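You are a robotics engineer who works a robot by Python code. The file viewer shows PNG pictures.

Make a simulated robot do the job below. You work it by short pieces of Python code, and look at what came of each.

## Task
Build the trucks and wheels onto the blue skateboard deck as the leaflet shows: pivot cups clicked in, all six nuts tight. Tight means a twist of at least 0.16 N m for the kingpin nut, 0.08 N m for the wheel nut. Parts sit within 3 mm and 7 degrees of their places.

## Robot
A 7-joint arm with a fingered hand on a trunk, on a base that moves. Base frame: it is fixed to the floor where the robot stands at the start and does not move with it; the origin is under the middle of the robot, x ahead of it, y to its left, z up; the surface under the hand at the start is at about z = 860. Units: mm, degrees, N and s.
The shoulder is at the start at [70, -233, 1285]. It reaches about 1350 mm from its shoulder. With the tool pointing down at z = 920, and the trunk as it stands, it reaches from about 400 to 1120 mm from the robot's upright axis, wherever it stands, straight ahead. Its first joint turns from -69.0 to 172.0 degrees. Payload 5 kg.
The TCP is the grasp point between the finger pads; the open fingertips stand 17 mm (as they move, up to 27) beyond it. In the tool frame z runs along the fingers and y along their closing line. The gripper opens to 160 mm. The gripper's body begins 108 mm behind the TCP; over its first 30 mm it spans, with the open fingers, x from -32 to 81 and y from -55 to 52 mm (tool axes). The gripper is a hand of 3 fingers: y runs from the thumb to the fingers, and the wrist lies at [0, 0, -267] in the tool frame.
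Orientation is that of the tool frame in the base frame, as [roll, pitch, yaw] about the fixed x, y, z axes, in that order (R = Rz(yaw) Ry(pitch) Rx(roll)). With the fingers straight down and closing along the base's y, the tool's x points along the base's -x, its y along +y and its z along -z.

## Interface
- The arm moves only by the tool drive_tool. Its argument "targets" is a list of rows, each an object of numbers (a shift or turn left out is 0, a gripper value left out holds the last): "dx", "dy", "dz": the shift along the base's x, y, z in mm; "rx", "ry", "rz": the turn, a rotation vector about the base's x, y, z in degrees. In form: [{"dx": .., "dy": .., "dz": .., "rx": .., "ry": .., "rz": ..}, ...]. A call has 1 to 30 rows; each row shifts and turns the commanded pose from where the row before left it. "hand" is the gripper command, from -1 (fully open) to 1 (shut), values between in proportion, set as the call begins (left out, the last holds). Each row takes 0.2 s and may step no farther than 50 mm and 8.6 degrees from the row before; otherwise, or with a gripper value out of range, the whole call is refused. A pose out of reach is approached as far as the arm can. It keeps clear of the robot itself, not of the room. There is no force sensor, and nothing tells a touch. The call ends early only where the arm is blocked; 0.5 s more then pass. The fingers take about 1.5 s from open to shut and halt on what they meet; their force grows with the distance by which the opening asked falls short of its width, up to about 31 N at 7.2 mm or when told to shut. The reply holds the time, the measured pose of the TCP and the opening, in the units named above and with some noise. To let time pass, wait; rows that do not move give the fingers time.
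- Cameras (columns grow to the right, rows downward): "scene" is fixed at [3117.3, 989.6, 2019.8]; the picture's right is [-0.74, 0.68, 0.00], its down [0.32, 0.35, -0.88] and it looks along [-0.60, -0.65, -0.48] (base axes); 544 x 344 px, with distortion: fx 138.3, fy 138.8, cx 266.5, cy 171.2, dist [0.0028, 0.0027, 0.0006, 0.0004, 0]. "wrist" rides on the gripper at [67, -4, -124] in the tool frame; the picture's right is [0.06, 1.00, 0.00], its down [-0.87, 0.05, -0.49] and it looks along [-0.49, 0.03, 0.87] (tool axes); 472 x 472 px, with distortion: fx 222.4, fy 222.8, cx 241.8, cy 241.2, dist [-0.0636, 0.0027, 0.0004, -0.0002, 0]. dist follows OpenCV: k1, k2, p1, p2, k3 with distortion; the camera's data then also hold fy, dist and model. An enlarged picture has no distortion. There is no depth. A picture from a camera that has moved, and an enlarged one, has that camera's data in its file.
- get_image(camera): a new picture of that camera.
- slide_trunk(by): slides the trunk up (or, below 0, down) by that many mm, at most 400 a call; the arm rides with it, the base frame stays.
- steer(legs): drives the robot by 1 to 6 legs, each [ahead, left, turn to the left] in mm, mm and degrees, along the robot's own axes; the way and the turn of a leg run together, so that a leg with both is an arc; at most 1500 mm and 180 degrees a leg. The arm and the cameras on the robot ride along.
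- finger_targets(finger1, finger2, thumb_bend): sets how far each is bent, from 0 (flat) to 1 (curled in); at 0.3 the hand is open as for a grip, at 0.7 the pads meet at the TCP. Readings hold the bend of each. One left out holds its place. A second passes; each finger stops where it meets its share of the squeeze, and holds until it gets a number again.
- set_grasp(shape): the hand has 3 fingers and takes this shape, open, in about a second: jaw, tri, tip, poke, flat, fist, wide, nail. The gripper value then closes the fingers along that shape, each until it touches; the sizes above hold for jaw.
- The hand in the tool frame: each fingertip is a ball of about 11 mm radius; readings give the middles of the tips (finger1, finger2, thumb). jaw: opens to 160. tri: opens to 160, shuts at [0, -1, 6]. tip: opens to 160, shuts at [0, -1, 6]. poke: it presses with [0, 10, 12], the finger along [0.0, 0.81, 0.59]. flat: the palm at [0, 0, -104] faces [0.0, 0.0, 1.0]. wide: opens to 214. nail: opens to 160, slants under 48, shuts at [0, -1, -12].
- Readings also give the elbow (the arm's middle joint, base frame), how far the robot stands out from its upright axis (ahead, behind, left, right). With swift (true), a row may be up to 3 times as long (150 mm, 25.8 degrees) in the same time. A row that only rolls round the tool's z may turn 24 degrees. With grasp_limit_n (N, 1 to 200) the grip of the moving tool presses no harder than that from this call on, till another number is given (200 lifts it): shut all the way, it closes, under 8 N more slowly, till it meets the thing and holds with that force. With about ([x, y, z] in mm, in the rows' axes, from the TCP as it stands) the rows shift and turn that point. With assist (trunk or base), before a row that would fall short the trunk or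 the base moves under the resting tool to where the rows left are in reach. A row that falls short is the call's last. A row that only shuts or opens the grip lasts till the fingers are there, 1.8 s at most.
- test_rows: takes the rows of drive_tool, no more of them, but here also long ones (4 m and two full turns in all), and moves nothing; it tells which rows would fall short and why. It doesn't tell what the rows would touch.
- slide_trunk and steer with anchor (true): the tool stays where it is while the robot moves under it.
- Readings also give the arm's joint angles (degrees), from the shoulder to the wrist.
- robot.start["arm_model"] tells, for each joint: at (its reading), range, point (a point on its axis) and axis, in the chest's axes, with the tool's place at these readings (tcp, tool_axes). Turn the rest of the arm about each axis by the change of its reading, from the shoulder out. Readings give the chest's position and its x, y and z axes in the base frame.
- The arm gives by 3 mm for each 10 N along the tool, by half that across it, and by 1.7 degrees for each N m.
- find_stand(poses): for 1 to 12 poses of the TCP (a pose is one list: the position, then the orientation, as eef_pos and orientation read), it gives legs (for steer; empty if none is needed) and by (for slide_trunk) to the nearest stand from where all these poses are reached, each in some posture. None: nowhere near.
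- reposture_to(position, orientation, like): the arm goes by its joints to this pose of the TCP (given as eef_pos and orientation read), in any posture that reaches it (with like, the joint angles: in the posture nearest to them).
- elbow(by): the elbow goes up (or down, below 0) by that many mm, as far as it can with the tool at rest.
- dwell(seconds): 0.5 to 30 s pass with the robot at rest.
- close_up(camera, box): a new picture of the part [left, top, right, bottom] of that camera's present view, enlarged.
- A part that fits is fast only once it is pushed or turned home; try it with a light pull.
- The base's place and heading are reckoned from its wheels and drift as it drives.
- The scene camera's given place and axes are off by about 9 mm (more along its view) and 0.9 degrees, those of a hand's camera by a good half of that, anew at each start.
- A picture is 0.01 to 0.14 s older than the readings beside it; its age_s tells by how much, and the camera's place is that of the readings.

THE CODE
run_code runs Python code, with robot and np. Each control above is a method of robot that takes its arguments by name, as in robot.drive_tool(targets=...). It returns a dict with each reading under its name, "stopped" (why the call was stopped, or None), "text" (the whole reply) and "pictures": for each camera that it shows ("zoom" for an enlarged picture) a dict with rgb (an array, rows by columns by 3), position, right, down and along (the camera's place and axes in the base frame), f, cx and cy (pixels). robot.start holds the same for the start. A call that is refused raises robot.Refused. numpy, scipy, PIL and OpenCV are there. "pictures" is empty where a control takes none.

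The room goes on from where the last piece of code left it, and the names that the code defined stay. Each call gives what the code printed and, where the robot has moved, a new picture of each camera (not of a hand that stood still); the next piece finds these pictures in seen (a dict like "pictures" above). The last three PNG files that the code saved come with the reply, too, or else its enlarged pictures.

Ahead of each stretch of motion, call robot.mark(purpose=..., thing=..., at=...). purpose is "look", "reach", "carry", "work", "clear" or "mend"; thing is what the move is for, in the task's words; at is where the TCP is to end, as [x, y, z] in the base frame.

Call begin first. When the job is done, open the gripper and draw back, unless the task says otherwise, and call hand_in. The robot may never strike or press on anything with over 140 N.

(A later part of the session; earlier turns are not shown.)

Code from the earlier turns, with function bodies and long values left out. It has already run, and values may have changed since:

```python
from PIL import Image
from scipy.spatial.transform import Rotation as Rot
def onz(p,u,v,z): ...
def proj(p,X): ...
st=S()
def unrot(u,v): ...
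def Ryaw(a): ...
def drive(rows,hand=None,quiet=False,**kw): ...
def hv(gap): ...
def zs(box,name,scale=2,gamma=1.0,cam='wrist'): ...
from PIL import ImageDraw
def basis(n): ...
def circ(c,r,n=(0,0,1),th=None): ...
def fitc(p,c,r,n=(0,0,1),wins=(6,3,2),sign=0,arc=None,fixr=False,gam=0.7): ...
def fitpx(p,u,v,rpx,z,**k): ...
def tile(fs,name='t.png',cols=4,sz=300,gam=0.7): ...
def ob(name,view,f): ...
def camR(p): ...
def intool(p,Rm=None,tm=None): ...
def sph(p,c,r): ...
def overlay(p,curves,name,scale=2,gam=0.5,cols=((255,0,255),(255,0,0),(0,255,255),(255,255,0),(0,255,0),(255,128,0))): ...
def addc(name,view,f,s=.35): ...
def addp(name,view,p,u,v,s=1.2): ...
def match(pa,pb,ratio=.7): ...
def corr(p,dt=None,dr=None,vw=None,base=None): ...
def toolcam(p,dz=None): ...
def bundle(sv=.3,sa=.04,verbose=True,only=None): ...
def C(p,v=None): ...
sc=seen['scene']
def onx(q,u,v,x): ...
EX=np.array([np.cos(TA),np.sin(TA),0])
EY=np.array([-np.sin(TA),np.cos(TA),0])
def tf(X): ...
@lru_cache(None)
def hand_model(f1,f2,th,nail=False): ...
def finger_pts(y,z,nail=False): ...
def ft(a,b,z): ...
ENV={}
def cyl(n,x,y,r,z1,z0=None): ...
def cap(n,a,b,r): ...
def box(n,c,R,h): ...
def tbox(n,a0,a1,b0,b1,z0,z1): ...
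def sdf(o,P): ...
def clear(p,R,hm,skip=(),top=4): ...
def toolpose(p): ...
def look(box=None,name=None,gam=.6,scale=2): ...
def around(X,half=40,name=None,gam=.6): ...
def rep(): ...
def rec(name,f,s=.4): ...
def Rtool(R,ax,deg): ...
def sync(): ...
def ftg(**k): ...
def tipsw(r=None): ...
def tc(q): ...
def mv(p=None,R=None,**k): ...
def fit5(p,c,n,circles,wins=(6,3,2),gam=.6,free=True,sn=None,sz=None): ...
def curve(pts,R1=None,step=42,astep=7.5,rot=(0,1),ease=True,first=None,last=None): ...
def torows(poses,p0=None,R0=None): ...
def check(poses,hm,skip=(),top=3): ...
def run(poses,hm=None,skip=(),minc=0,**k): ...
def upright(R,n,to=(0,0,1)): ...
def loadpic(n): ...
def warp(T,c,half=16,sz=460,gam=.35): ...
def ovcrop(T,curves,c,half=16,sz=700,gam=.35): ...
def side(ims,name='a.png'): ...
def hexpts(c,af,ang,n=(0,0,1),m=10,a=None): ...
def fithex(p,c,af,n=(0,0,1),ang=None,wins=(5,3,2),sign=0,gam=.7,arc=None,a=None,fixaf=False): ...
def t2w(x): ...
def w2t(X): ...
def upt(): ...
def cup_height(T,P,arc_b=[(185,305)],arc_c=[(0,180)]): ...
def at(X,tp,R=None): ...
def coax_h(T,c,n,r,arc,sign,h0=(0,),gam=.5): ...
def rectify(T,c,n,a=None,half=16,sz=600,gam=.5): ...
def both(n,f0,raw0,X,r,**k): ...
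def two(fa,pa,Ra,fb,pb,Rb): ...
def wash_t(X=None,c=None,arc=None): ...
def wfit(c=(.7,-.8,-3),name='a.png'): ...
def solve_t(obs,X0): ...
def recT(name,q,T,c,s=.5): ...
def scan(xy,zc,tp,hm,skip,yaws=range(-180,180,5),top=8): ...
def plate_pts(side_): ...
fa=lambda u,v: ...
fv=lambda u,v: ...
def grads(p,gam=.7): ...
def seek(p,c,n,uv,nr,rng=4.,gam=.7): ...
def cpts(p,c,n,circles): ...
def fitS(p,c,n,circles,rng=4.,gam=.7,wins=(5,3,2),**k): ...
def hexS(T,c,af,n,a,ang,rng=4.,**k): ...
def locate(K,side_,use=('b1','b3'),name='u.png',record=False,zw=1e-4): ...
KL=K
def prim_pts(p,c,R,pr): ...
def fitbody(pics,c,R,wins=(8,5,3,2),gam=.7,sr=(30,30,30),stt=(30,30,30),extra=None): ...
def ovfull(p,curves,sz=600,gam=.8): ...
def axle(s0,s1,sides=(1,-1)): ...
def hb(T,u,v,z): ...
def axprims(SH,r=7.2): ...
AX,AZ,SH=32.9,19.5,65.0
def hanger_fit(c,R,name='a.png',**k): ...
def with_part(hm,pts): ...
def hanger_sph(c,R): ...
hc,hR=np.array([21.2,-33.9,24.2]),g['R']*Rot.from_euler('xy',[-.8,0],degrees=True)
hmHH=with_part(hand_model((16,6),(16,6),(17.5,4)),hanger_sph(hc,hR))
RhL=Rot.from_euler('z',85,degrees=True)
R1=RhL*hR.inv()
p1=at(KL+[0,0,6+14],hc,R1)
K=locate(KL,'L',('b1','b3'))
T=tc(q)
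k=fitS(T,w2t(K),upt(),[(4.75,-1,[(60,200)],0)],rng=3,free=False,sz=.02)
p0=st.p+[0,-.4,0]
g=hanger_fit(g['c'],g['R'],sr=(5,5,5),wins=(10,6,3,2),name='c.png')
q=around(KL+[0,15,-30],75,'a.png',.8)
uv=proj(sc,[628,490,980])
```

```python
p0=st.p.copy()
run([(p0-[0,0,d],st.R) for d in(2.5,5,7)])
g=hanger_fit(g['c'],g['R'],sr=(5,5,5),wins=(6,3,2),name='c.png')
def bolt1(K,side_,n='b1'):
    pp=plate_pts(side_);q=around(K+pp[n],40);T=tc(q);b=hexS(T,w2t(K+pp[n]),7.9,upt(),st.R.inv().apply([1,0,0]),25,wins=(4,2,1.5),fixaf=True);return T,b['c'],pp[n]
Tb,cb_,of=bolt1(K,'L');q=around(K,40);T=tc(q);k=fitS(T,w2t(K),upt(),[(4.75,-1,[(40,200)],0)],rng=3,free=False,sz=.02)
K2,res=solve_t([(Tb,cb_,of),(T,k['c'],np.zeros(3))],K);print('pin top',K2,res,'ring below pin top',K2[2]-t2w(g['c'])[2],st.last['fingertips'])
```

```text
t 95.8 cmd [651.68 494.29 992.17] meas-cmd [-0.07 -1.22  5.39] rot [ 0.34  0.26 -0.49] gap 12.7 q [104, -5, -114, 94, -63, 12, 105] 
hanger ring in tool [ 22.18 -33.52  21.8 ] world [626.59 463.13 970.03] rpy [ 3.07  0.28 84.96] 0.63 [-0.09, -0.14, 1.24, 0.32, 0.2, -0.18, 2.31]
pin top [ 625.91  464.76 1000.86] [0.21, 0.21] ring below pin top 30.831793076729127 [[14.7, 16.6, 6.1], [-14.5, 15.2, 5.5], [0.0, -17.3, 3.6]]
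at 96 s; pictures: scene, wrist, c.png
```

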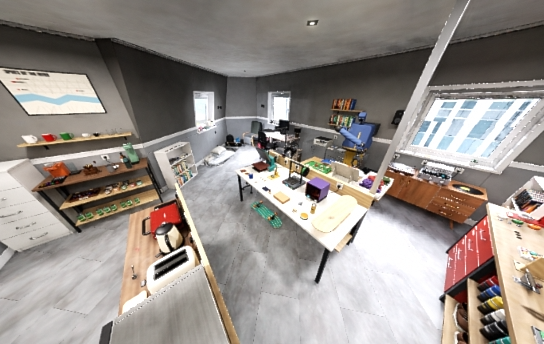

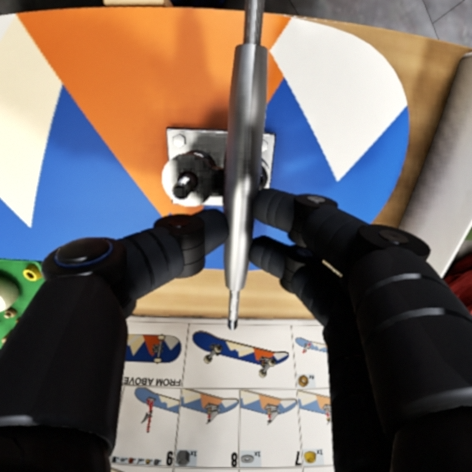

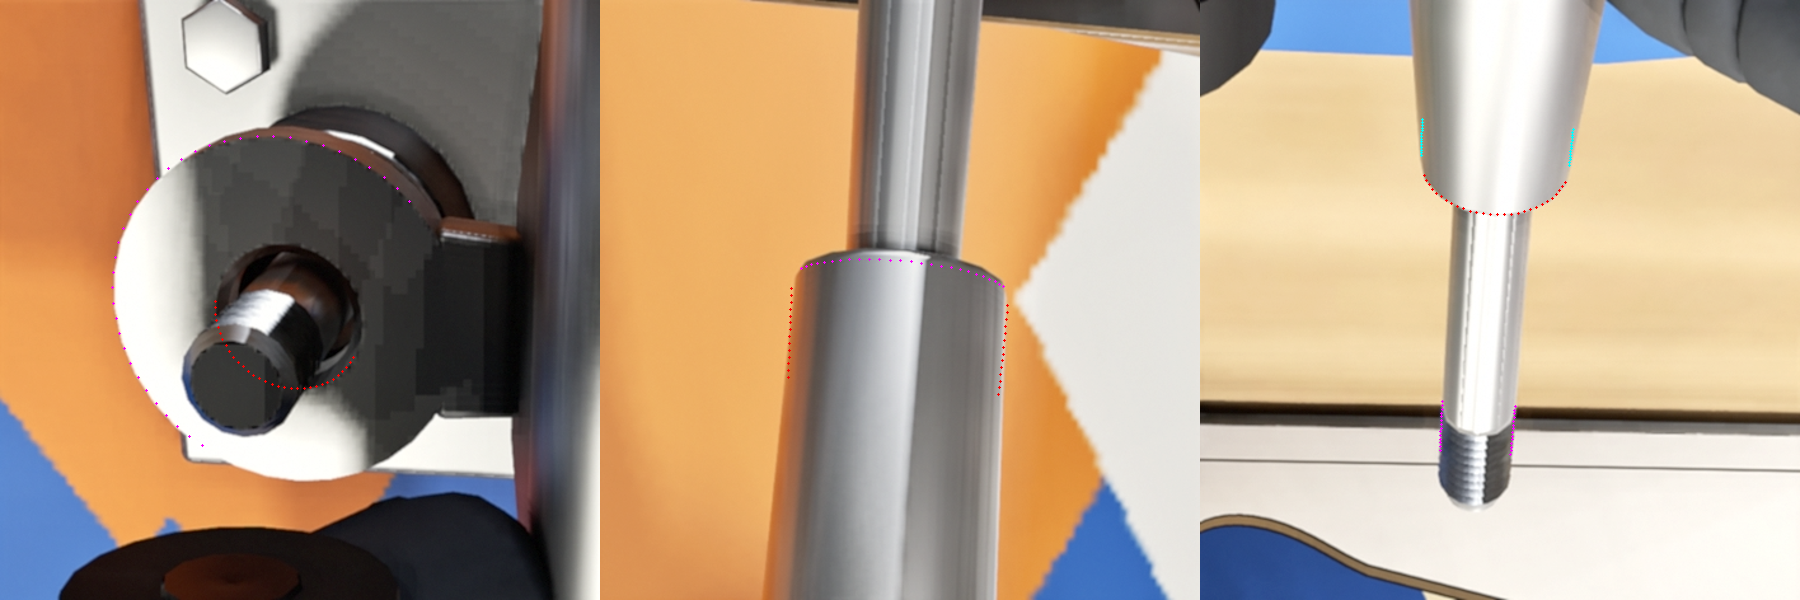

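```python
robot.mark(purpose='clear',thing='hanger',at=[650,480,1050])
run([(st.p+[0,0,4],st.R)]);r=drive([{}],hand=hv(34),quiet=True)
run(curve([st.p+[0,0,50]],first=15,last=25))
K=locate(KL+[0,0,1],'L',('b1','b2'),name=None)
gh=hanger_fit(w2t(K-[0,0,26]),st.R.inv()*RhL,sr=(3,3,3),wins=(16,10,6,3,2),name='c.png')
q=around(KL+[0,15,-30],75,'a.png',.8)
uv=proj(sc,[628,490,980]);g3=zs([uv[0]-5,uv[1]-4,uv[0]+5,uv[1]+4],'b.png',2,0.7,cam='scene')
```

```text
t 96.2 cmd [651.68 494.29 996.17] meas-cmd [0.58 1.4  2.96] rot [ 0.34  0.28 -0.48] gap 12.6 q [104, -5, -114, 94, -63, 12, 105] 
t 98.4 cmd [ 651.68  494.29 1046.17] meas-cmd [-0.59  0.1   1.  ] rot [ 0.25  0.09 -0.4 ] gap 33.9 q [108, -4, -112, 96, -64, 15, 106] 
b1 47 25.0 ; b2 36 26.1 ; kingpin top [626.81 463.23 998.6 ] [0.24, 0.24]
hanger ring in tool [ 22.95 -33.91  70.1 ] world [626.01 463.16 975.72] rpy [ 1.39 -0.51 84.9 ] 0.56 [0.48, 0.24, 0.03, 0.81, -0.18, -0.17, 1.62]
at 98 s; pictures: scene, wrist, c.png, a.png, b.png
```

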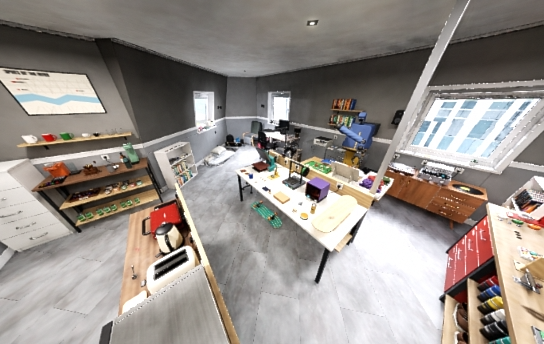

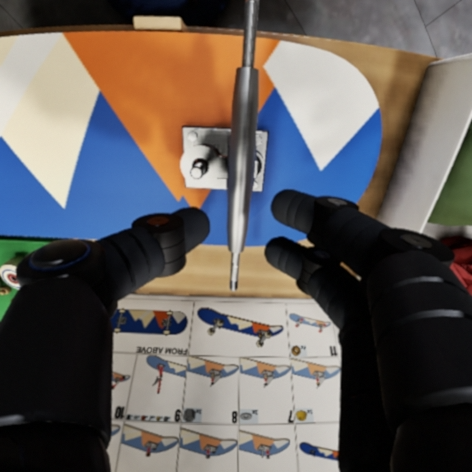

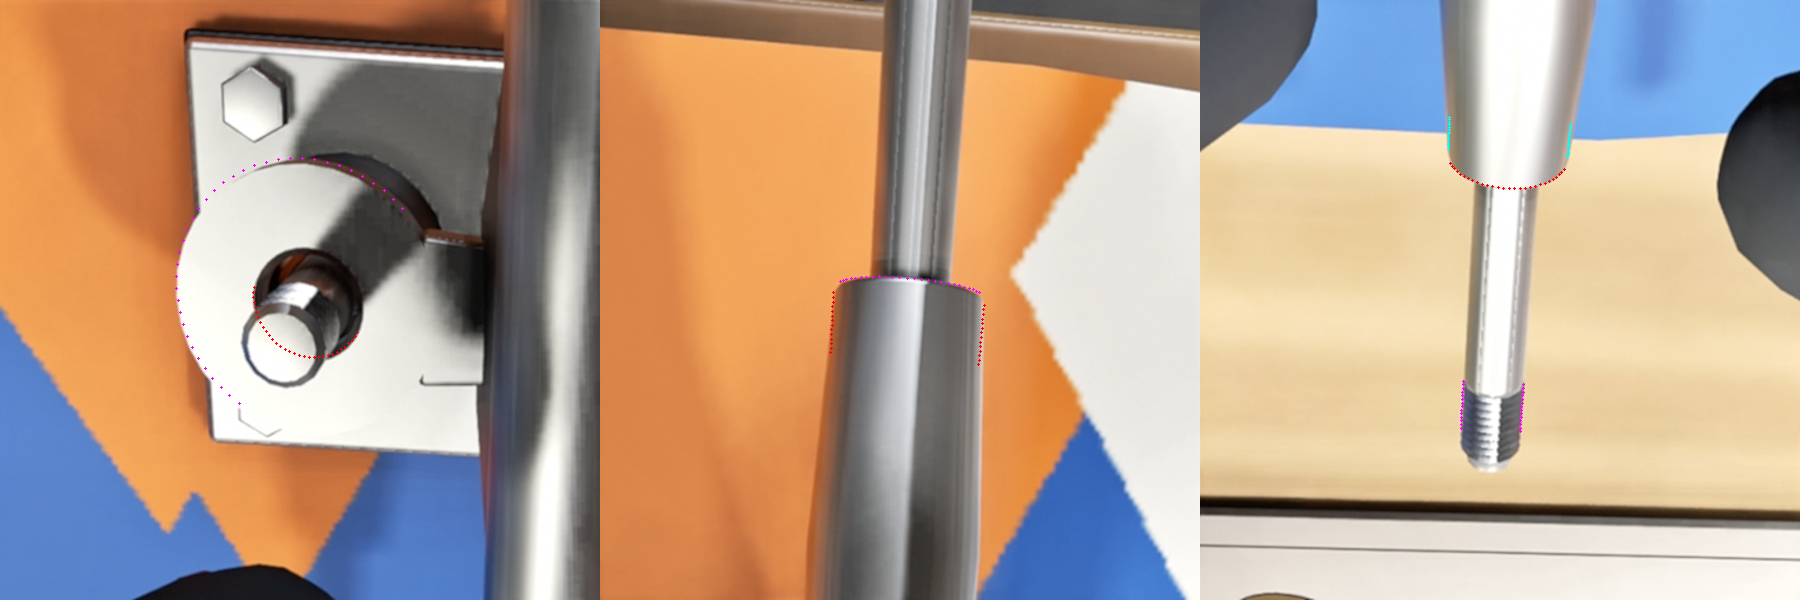

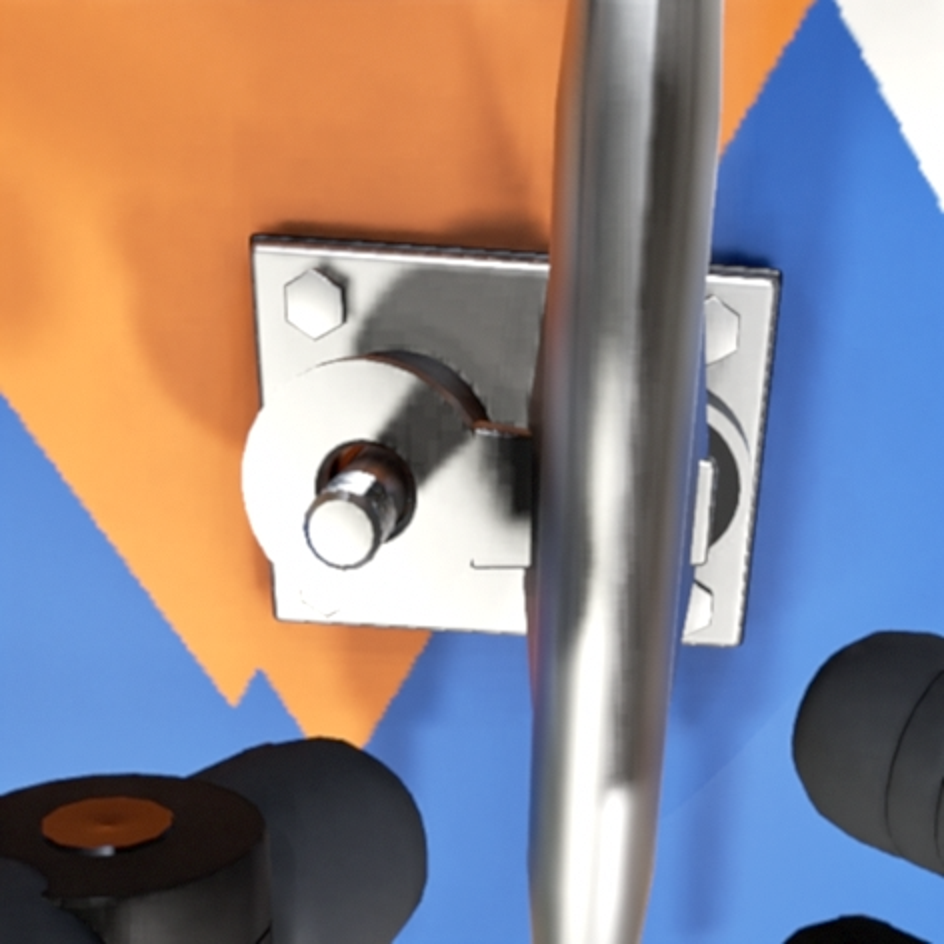

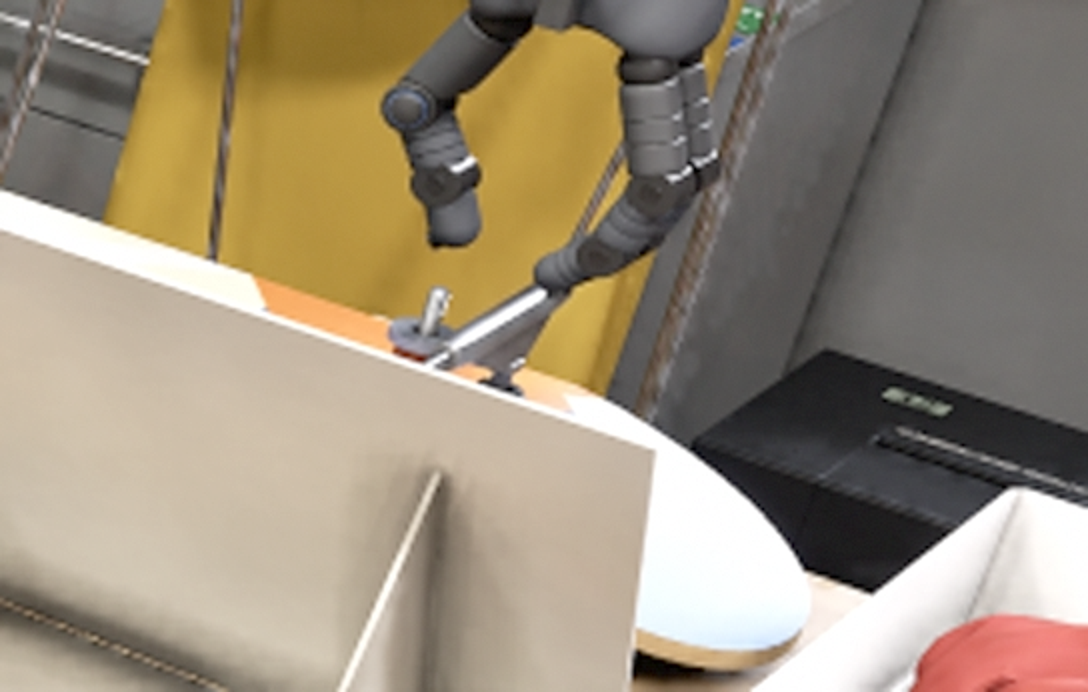

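```python
KL=np.array([627.5,463.8,997.3]);ZAX=-4.5
def add_hanger(s,K):
    d=EY*(1 if s=='L' else -1);A=K+AX*d+[0,0,ZAX]
    cap('hbody'+s,A-30*EX,A+30*EX,10);cap('hmid'+s,A-58*EX,A+58*EX,8);cap('haxle'+s,A-108*EX,A+108*EX,4);cyl('hring'+s,*K[:2],17,K[2]-24,940);return A
AL=add_hanger('L',KL)
hmC=hand_model((22,6),(22,6),(23,4.5));tpC=np.array([0,3.3,6])
print(scan([917,-101],881.3,tpC,hmC,['coneA'],top=16))
for yaw in(90,95,100,105):
    for dz in(8,11,14): print(yaw,dz,clear(at(KL+[0,0,-dz+12],tpC,Ryaw(yaw)),Ryaw(yaw),hmC,['kingL'],1),end=' ')
    print()
```

```text
[(15.2, -10, 'toolbar', 'th2'), (13.5, -5, 'toolbar', 'f12'), (12.0, -15, 'wheelD', 'f21'), (11.4, 0, 'toolbar', 'f12'), (9.7, -145, 'wheelC', 'f21'), (9.3, 5, 'toolbar', 'f12'), (8.6, -20, 'wheelD', 'f21'), (8.1, -150, 'wheelC', 'f11'), (7.7, -140, 'wheelC', 'f21'), (7.2, 10, 'toolbar', 'f12'), (6.6, -155, 'wheelC', 'f11'), (6.3, -135, 'wheelC', 'f21'), (5.5, -25, 'wheelD', 'f21'), (5.5, -160, 'wheelC', 'f11'), (5.3, 15, 'toolbar', 'f12'), (5.2, -170, 'wheelC', 'f11')]
90 8 [(0.4, 'hbodyL', 'f22')] 90 11 [(-0.7, 'hbodyL', 'f22')] 90 14 [(-1.3, 'hbodyL', 'f22')] 
95 8 [(2.0, 'hbodyL', 'f22')] 95 11 [(1.1, 'hbodyL', 'f22')] 95 14 [(0.5, 'hbodyL', 'f22')] 
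100 8 [(3.8, 'hbodyL', 'f22')] 100 11 [(2.9, 'hbodyL', 'f22')] 100 14 [(2.4, 'hbodyL', 'f22')] 
105 8 [(4.9, 'hbodyL', 'th2')] 105 11 [(3.9, 'hbodyL', 'th2')] 105 14 [(2.8, 'hbodyL', 'th2')]
at 98 s; pictures: none, as the robot has not moved
```

```python
Cq=np.array([917,-101,880.]);Rc=Ryaw(-7);pc=at([*Cq[:2],881.5],tpC,Rc)
robot.mark(purpose='reach',thing='yellow cone bushing',at=pc.tolist())
run(curve([[720,350,1050],[890,-30,985],pc+[0,0,30]],Rc,last=10),hmC,skip=['coneA'],minc=4,hand=hv(23),grasp_limit_n=10)
q=around(Cq,45);T=tc(q)
f=fitS(T,w2t(Cq),upt(),[(9.3,0,None,0),(6.0,0,None,0)],free=False,rng=5,sz=.02);print(t2w(f['c']),f['res'])
g1=fitc(T,f['c'],9.3,n=upt(),wins=(4,2),arc=[(330,210)]);g2=fitc(T,f['c'],6.0,n=upt(),wins=(3,2));print(g1['r'],g1['res'],g2['r'],g2['res'])
side([ovcrop(T,f['curves']+[proj(T,circ(f['c']-10*upt(),12.5,upt()))],f['c'],20,800,.8)])
```

```text
clear [(19.3, 'wheelD', 'f22', 18), (26.7, 'toolbar', 'f12', 18), (28.0, 'hbodyL', 'f12', 1)] 19
t 102.7 cmd [ 916.6  -104.28  917.5 ] meas-cmd [-0.   -1.19  0.16] rot [ 0.37  0.1  -0.41] gap 22.5 q [98, 33, -124, 72, -62, 15, 48] 
[ 917.58 -100.66  877.3 ] 0.6401825213032297
9.188291334325044 0.4490415394655318 5.890837714219632 0.4338179037408695
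at 103 s; pictures: scene, wrist, a.png
```

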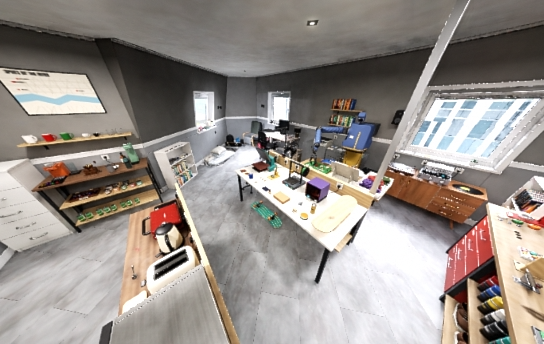

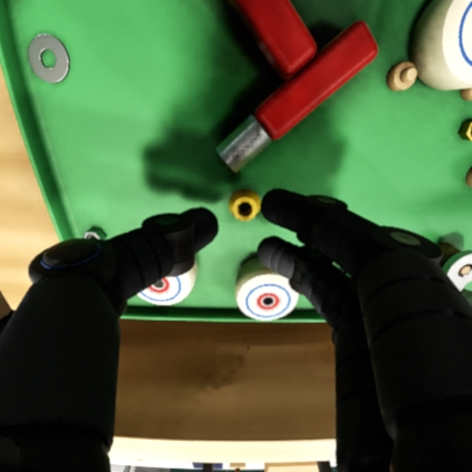

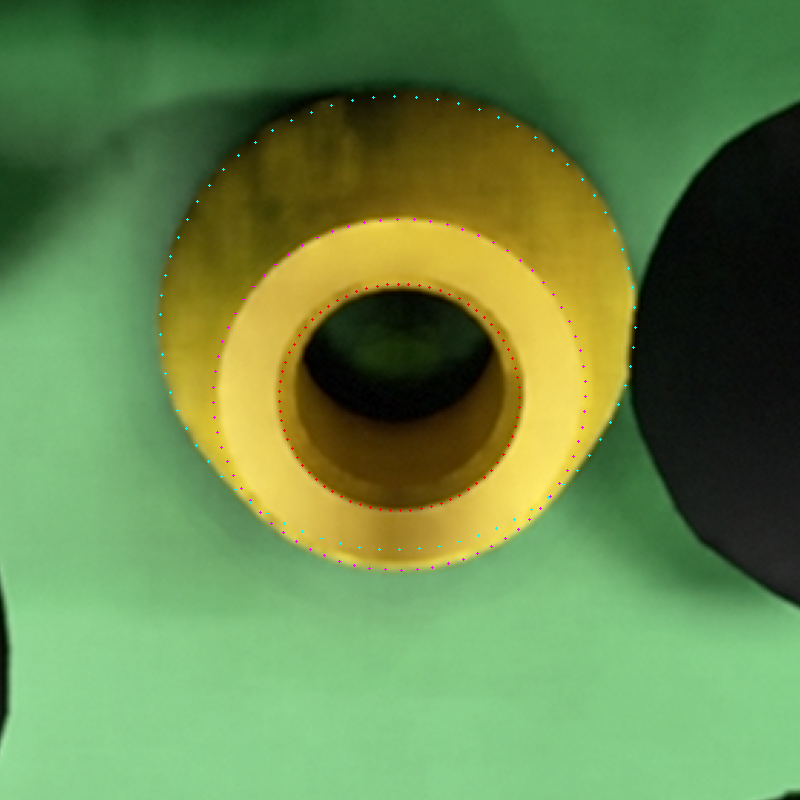

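```python
f=fitS(T,w2t(Cq),upt(),[(9.0,0,None,0),(6.05,0,[(60,200),(330,60)],0)],free=False,rng=5);Cc=t2w(f['c']);print(Cc,f['res'])
h,e=coax_h(T,f['c'],upt(),12.5,[(170,350)],0,(-10,-11));print('base',h,e)
Cc=onz(dict(position=t2w(T['position']),right=st.R.apply(T['right']),down=st.R.apply(T['down']),along=st.R.apply(T['along']),f=T['f'],cx=T['cx'],cy=T['cy']),*proj(T,f['c']),880.4);print(Cc)
pc=at([*Cc[:2],881.3],tpC,Rc)
run(curve([pc],step=15,last=4))
CONE=[(9.0,0,[(200,290),(80,160)],0),(6.05,0,[(60,200),(330,60)],0),(12.5,h,[(215,275)],0)]
q=around(Cc,45);T=tc(q);f=fitS(T,w2t(Cc),upt(),CONE,free=False,rng=3);print('in tool',f['c'],f['res']);side([ovcrop(T,f['curves'],f['c'],22,700,.6)],'b.png')
```

```text
[ 916.49 -100.63  879.59] 0.19555543439715703
base -9.737082292654312 0.06800075959640761
[ 916.18 -100.62  880.4 ]
t 103.7 cmd [ 915.78 -103.9   887.3 ] meas-cmd [-0.21 -0.99 -0.25] rot [ 0.49  0.02 -0.47] gap 22.5 q [95, 33, -124, 71, -61, 14, 48] 
in tool [-0.42  3.61  6.89] 0.2585869196742115
at 104 s; pictures: scene, wrist, b.png
```

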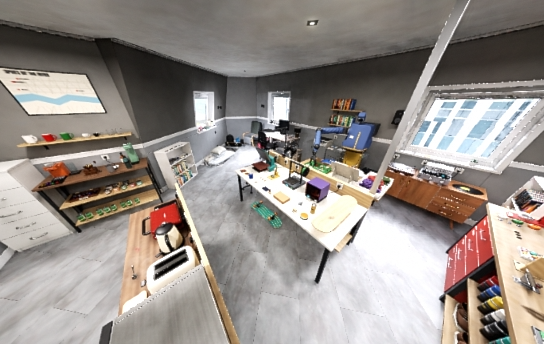

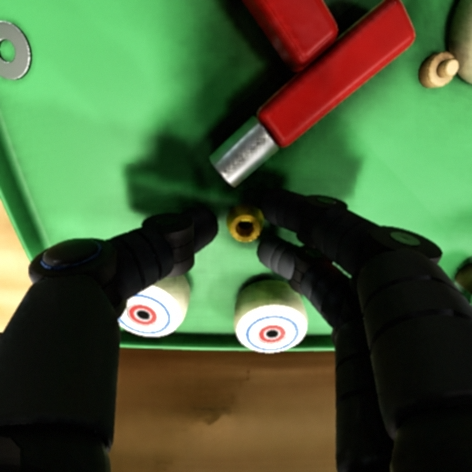

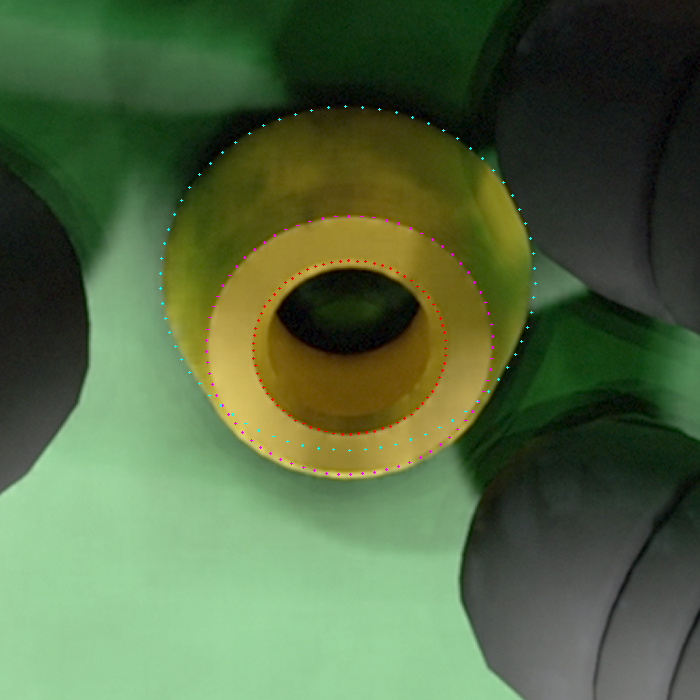

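```python
r=drive([{}],hand=1,grasp_limit_n=10)
robot.mark(purpose='carry',thing='yellow cone bushing',at=[628,464,1003])
run([(st.p+[0,0,d],st.R) for d in(4,12,24,40)])
CONE=[(9.0,0,[(215,275),(80,160)],0),(6.05,0,[(60,200),(330,60)],0),(12.5,-9.8,[(215,265)],0)]
q=around(t2w(f['c']),45);T=tc(q);f=fitS(T,f['c'],[0,0,-1],CONE,rng=3);print('in tool',f['c'],f['n'],f['res'],st.last['fingertips']);side([ovcrop(T,f['curves'],f['c'],22,700,.6)],'b.png')
```

```text
t 105.2 pos [916.7, -104.5, 886.2] ori [179.7, -0.1, 172.5] gap 2.2 stop None
  q [95.2, 33.0, -124.1, 71.2, -61.0, 13.8, 47.9] tips [[15.1, 7.9, 5.7], [-14.2, 14.0, 5.4], [-0.3, -12.4, 4.4]] bend [0.71, 0.68, 0.7]
  cmd [ 915.78 -103.9   887.3 ] [180.   0. 173.]
t 106.5 cmd [ 915.78 -103.9   927.3 ] meas-cmd [-0.26 -1.8   0.47] rot [ 0.47 -0.01 -0.54] gap 0.1 q [99, 34, -125, 74, -63, 15, 49] 
in tool [-0.31  5.28 10.45] [ 0.18  0.26 -0.95] 0.5883603100884255 [[15.4, 6.2, 5.4], [-14.9, 6.8, 4.4], [0.4, -6.2, 3.3]]
at 106 s; pictures: scene, wrist, b.png
```

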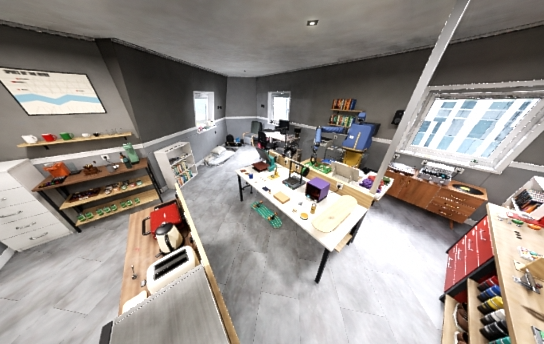

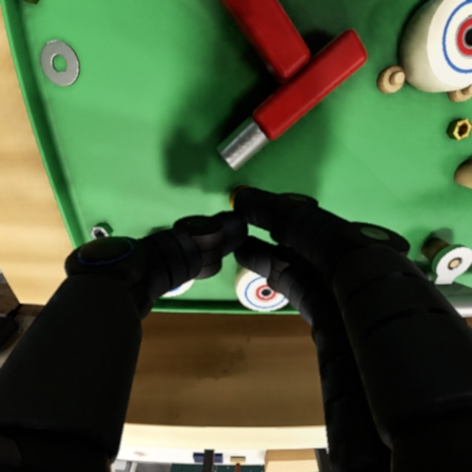

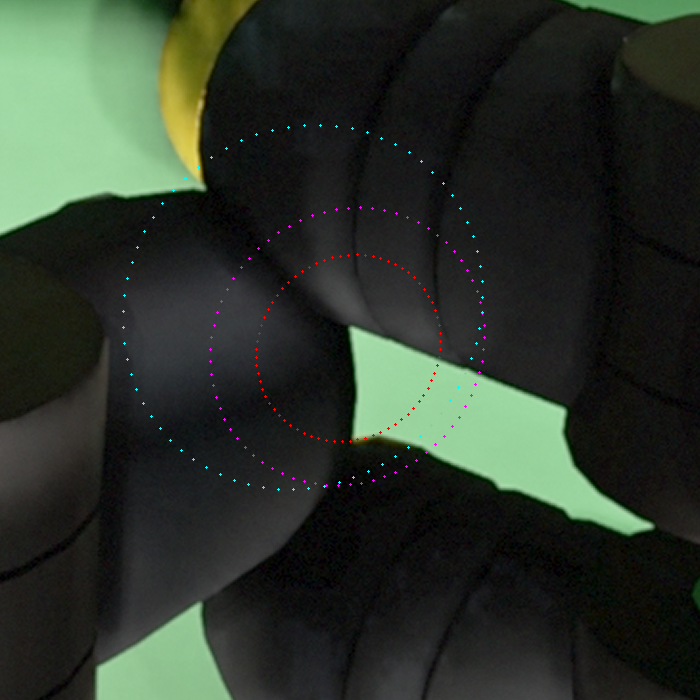

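```python
robot.mark(purpose='mend',thing='yellow cone bushing',at=[916,-102,869])
r=robot.set_grasp(shape='nail');st.last=r
hmN2=hand_model((28,-12.3),(28,-12.3),(29,-12.3),True)
print(scan([916.2,-100.6],870.5,[0,1,0],hmN2,['coneA'],top=8))
run([(st.p+[0,1,-8],Ryaw(-9)),(st.p+[0,2,-16],Ryaw(-10)),(st.p+[0,2,-20],Ryaw(-10))],hand=hv(34))
r=robot.dwell(seconds=.8);st.last=r;print(r['fingertips'])
CONEF=[(9.0,0,None,0),(6.05,0,[(60,200),(330,60)],0),(12.5,-9.8,[(180,350)],0)]
q=around(Cc,50);T=tc(q);f=fitS(T,w2t(Cc),upt(),CONEF,free=False,rng=8);print(t2w(f['c']),f['res']);side([ovcrop(T,f['curves'],f['c'],22,700,.6)],'b.png')
```

```text
[(16.0, -5, 'wheelC', 'th1'), (15.7, -10, 'toolbar', 'th2'), (13.3, -15, 'toolbar', 'th2'), (10.9, 0, 'wheelC', 'th1'), (10.8, -20, 'toolbar', 'th2'), (6.7, -25, 'wheelD', 'f21'), (5.9, 5, 'wheelC', 'th1'), (2.0, -30, 'wheelD', 'f21')]
t 108.5 cmd [ 915.78 -101.9   907.3 ] meas-cmd [ 0.2  -1.06 -0.56] rot [ 0.47  0.09 -0.33] gap 104.1 q [97, 33, -124, 72, -62, 15, 51] 
[[14.5, 28.0, -12.3], [-14.6, 27.7, -11.8], [0.2, -28.7, -13.0]]
[ 915.97 -100.88  879.77] 0.257469741273583
at 110 s; pictures: scene, wrist, b.png
```

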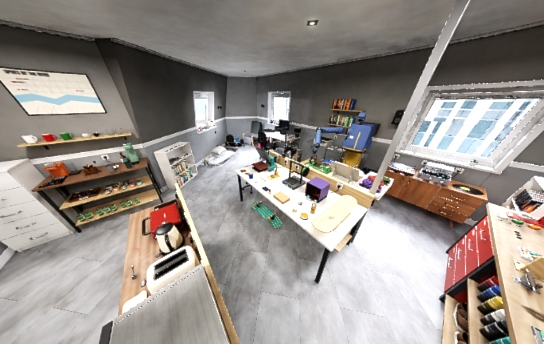

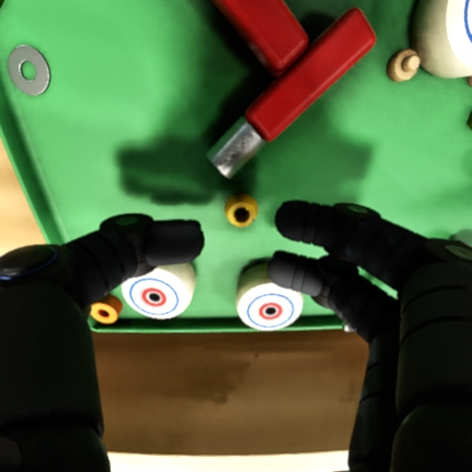

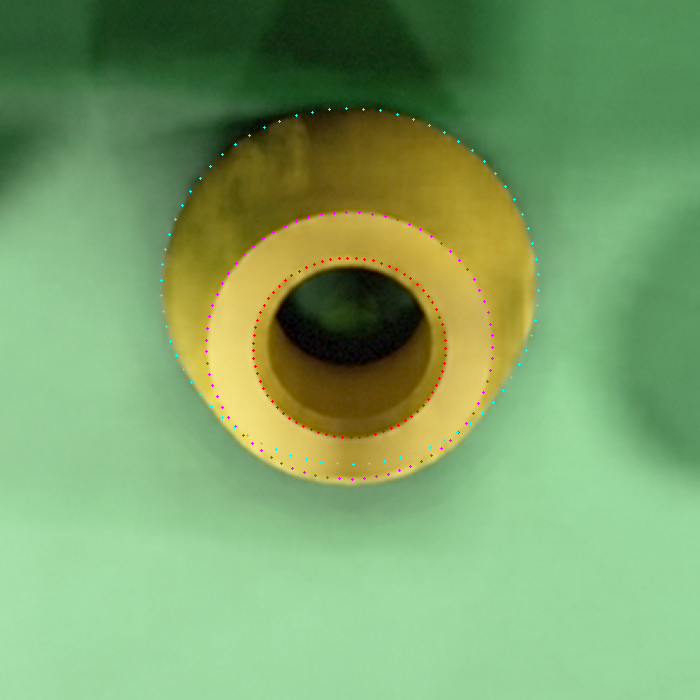

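```python
Cc=t2w(f['c']);pc=at([*Cc[:2],869.0],[0,1.5,0])
run(curve([pc],step=15,last=4))
q=around(Cc,50);T=tc(q);f=fitS(T,w2t(Cc),upt(),CONEF,free=False,rng=4);print('in tool',f['c'],f['res'],st.last['fingertips']);im1=ovcrop(T,f['curves'],f['c'],26,600,.6)
r=drive([{}],hand=1,grasp_limit_n=5)
q=around(Cc,50);T=tc(q);im2=ovcrop(T,[],f['c'],26,600,.6);side([im1,im2],'b.png')
```

```text
t 111.5 cmd [ 915.71 -102.35  869.  ] meas-cmd [-0.8   0.18 -1.  ] rot [ 0.19 -0.11 -0.25] gap 35.0 q [94, 33, -124, 71, -60, 13, 51] 
in tool [  0.58   1.76 -10.27] 0.3577349609260034 [[14.5, 28.0, -12.3], [-14.6, 27.7, -11.8], [0.2, -28.7, -13.0]]
t 113.2 pos [915.9, -101.8, 867.6] ori [179.8, 0.0, 169.7] gap 8.5 stop None
  q [94.0, 32.6, -124.0, 70.6, -60.4, 13.1, 50.8] tips [[15.0, 12.7, -12.3], [-14.9, 12.6, -11.8], [-0.4, -18.9, -13.7]] bend [0.73, 0.73, 0.57]
  cmd [ 915.71 -102.35  869.  ] [180.   0. 170.]
at 113 s; pictures: scene, wrist, b.png
```

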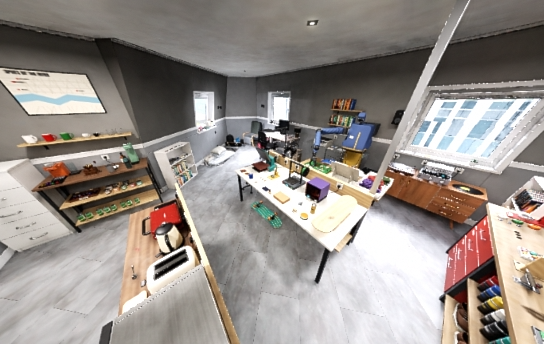

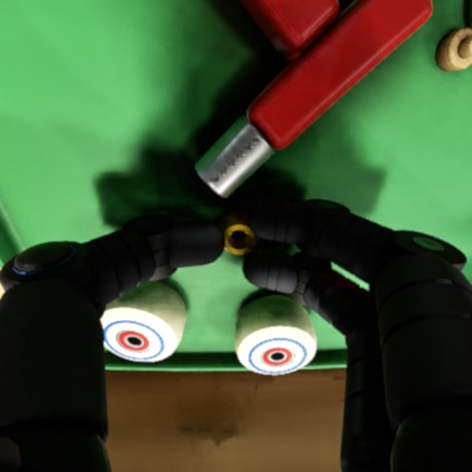

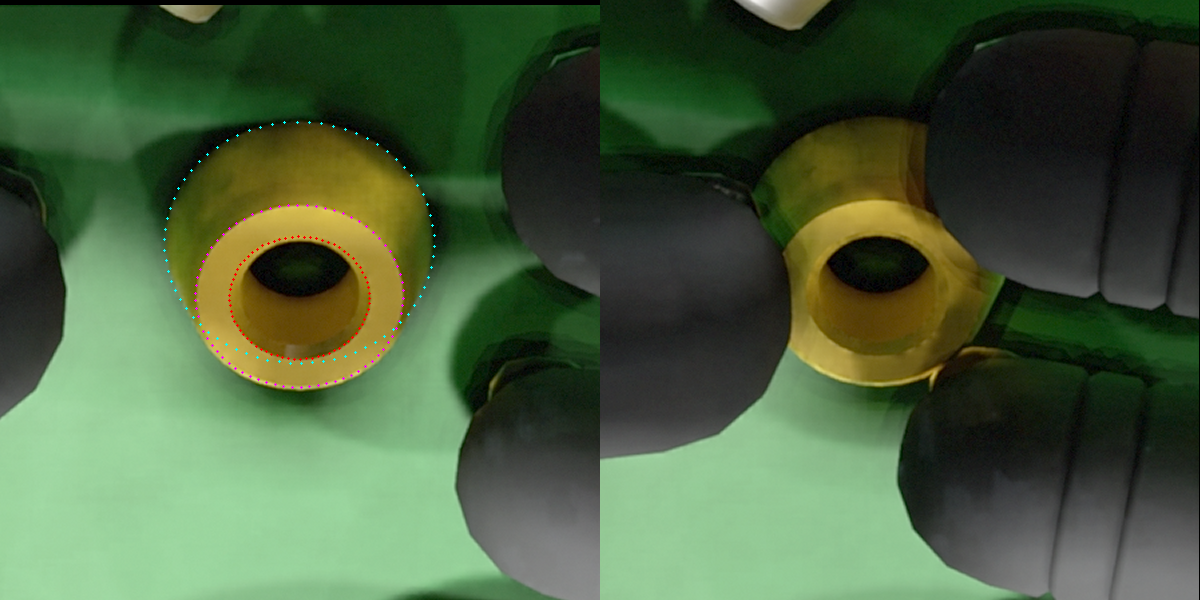

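```python
robot.mark(purpose='carry',thing='yellow cone bushing',at=[628,464,990])
run([(st.p+[0,0,d],st.R) for d in(5,12,20,28)])
CONE=[(9.0,0,[(215,290),(20,150)],0),(6.05,0,[(60,200),(330,60)],0),(12.5,-9.8,[(215,280)],0)]
q=around(t2w([1,-.5,-10.5]),45);T=tc(q);f=fitS(T,[1,-.5,-10.5],[0,0,-1],CONE,rng=3);print('in tool',f['c'],f['n'],f['res'],st.last['fingertips']);side([ovcrop(T,f['curves'],f['c'],22,700,.6)],'b.png')
```

```text
t 114.5 cmd [ 915.71 -102.35  897.  ] meas-cmd [-1.26 -0.42 -1.19] rot [ 0.25 -0.12 -0.2 ] gap 7.8 q [96, 33, -124, 72, -62, 14, 51] 
in tool [ 1.54 -0.05 -9.7 ] [-0.03 -0.   -1.  ] 0.36623249157659493 [[15.0, 12.7, -12.3], [-14.9, 12.6, -11.8], [0.2, -18.6, -13.4]]
at 114 s; pictures: scene, wrist, b.png
```

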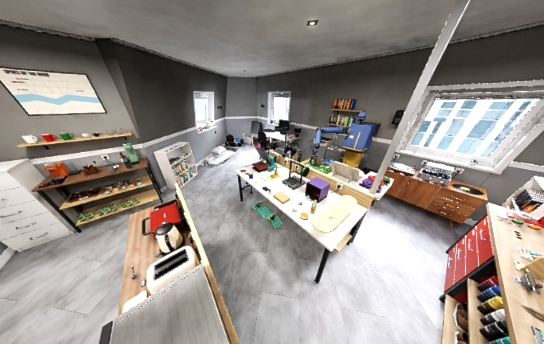

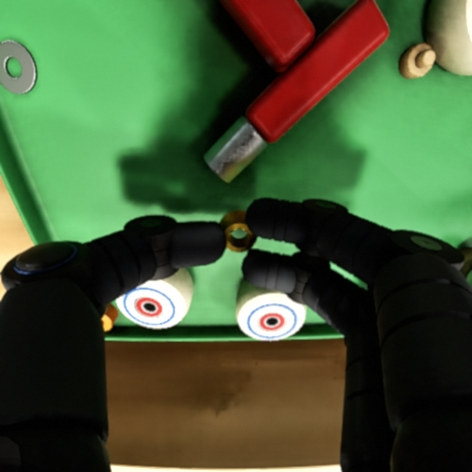

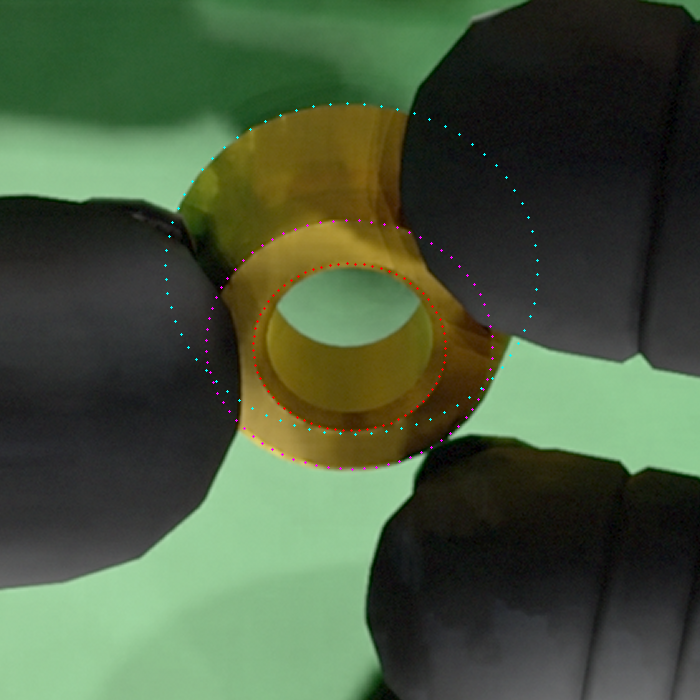

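```python
del ENV['coneA']
cc_,cn=f['c'],f['n'];hmK=hand_model((12.7,-12.3),(12.7,-12.3),(18.6,-13),True);hmKo=hand_model((20,-12.3),(20,-12.3),(24,-13),True)
for yaw in(92,96,100,104):
    print(yaw,[(dz,clear(at(KL+[0,0,10-dz],cc_,Ryaw(yaw)),Ryaw(yaw),hmKo,['kingL'],1)[0]) for dz in(6,10,16)])
R1=upright(Ryaw(98),cn);p1=at(KL+[0,0,10+14],cc_,R1)
run(curve([[890,-50,975],[720,300,1055],p1+[8,-25,14],p1],R1,last=10),hmK,minc=4)
K=locate(KL,'L')
q=around(t2w(cc_),45);T=tc(q);f=fitS(T,cc_,cn,CONE,rng=2);print('in tool',f['c'],f['n'],f['res'],'foot',t2w(f['c']-10*f['n']),st.R.apply(f['n']))
q=around(KL-[0,0,15],65,'a.png',.8)
```

```text
92 [(6, (0.9, 'hbodyL', 'f22')), (10, (-0.8, 'hbodyL', 'f22')), (16, (-2.0, 'hbodyL', 'f22'))]
96 [(6, (2.3, 'hbodyL', 'f22')), (10, (0.7, 'hbodyL', 'f22')), (16, (-0.5, 'hbodyL', 'f22'))]
100 [(6, (3.7, 'hbodyL', 'f22')), (10, (2.2, 'hbodyL', 'f22')), (16, (1.1, 'hbodyL', 'f22'))]
104 [(6, (4.4, 'hbodyL', 'th2')), (10, (2.2, 'hbodyL', 'th2')), (16, (-1.6, 'hmidL', 'th1'))]
clear [(16.2, 'hbodyL', 'f22', 18), (18.2, 'hmidL', 'f22', 18), (19.2, 'kingL', 'f12', 18)] 19
t 118.8 cmd [ 627.22  465.57 1011.64] meas-cmd [-1.74  0.32  0.99] rot [ 0.12  0.03 -0.32] gap 7.8 q [108, -2, -116, 102, -59, 12, 6] 
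b1 45 25.1 ; b3 45 24.7 ; kingpin top [628.91 463.83 997.38] [0.02, 0.02]
in tool [ 1.13 -0.62 -9.21] [-0.    0.01 -1.  ] 0.39198105863657107 foot [ 628.1   464.54 1010.83] [-0.01 -0.02  1.  ]
at 119 s; pictures: scene, wrist, u.png, a.png
```

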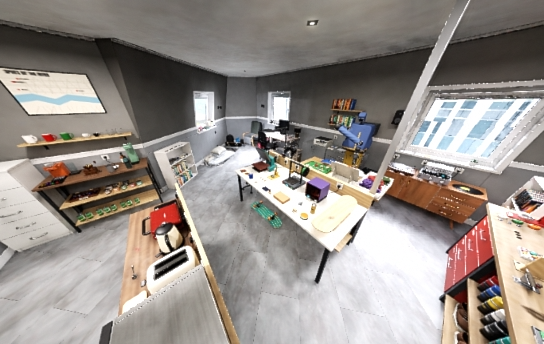

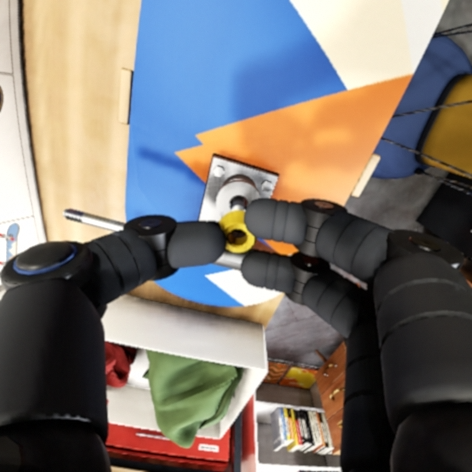

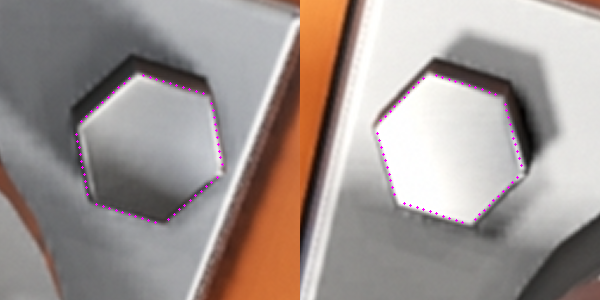

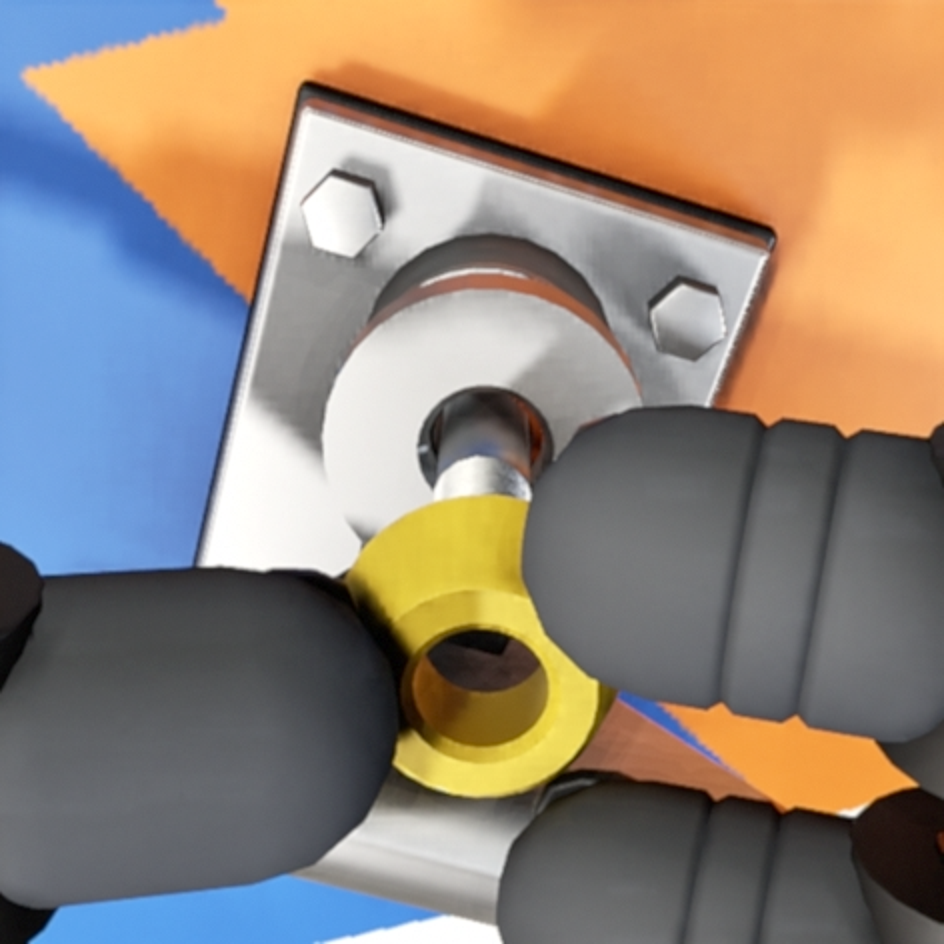

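```python
cc_,cn=f['c'],f['n'];KL=K
q=around(K-[0,0,30],42);T=tc(q)
g=fitS(T,w2t(K-[0,0,24]),upt(),[(16.5,0,[(150,340)],0),(6.95,0,[(160,340)],0)],free=False,rng=3);print('ring top rel',t2w(g['c'])-K,g['res'])
hb_,e1=coax_h(T,g['c'],upt(),16.75,[(240,310)],0,(-5,-7));print('ring underside',hb_,e1)
c0=w2t(K);hw_,e2=coax_h(T,c0,upt(),13.5,[(250,290)],0,(-45,-46,-47));print('washer',hw_,e2)
side([ovcrop(T,g['curves']+[proj(T,circ(g['c']+hb_*upt(),16.75,upt())),proj(T,circ(c0+hw_*upt(),13.5,upt()))],g['c']+[3,0,0],24,900,.9)])
```

```text
ring top rel [ -0.05  -1.27 -22.99] 0.09622102928580811
ring underside -6.333648810339164 0.07837073880995327
washer -46.5440890871064 0.05533050652938165
at 119 s; pictures: a.png
```

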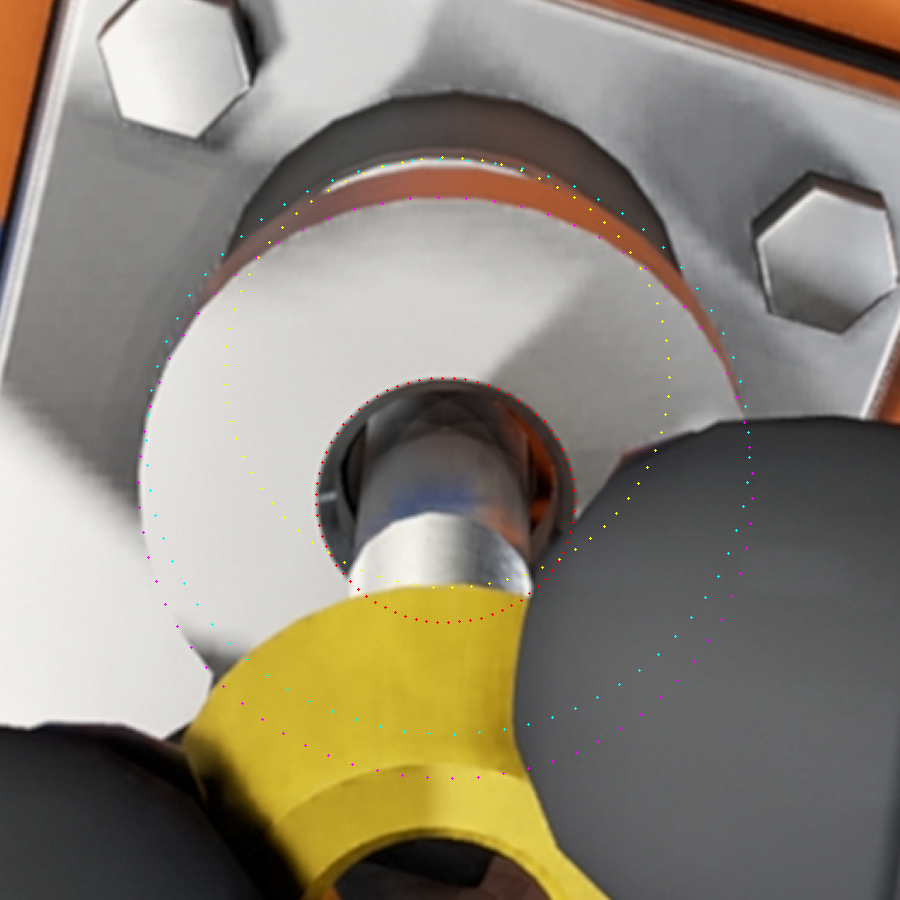

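```python
K0=np.array([627.3,464.3,997.]);uv0=proj(g3,K0);print(uv0*2,(proj(g3,K0-[0,0,25])-uv0)*2)
im=Image.fromarray(g3['rgb'][125:205,175:275]).resize((1200,960),Image.BICUBIC);d=ImageDraw.Draw(im)
sh=np.array([219.6,146.2])-uv0
for z,r_,col in((0,4.2,(255,0,255)),(-26,16.8,(0,255,255)),(-23,16.8,(255,255,0)),(-32,12.5,(0,255,0))):
    for q_ in (proj(g3,circ(K0+[0,0,z],r_))+sh-[175,125]+.5)*12: d.ellipse([q_[0]-2,q_[1]-2,q_[0]+1,q_[1]+1],fill=col)
im.save('b.png')
```

```text
[510.05 311.24] [-14.59  43.1 ]
at 119 s; pictures: b.png
```

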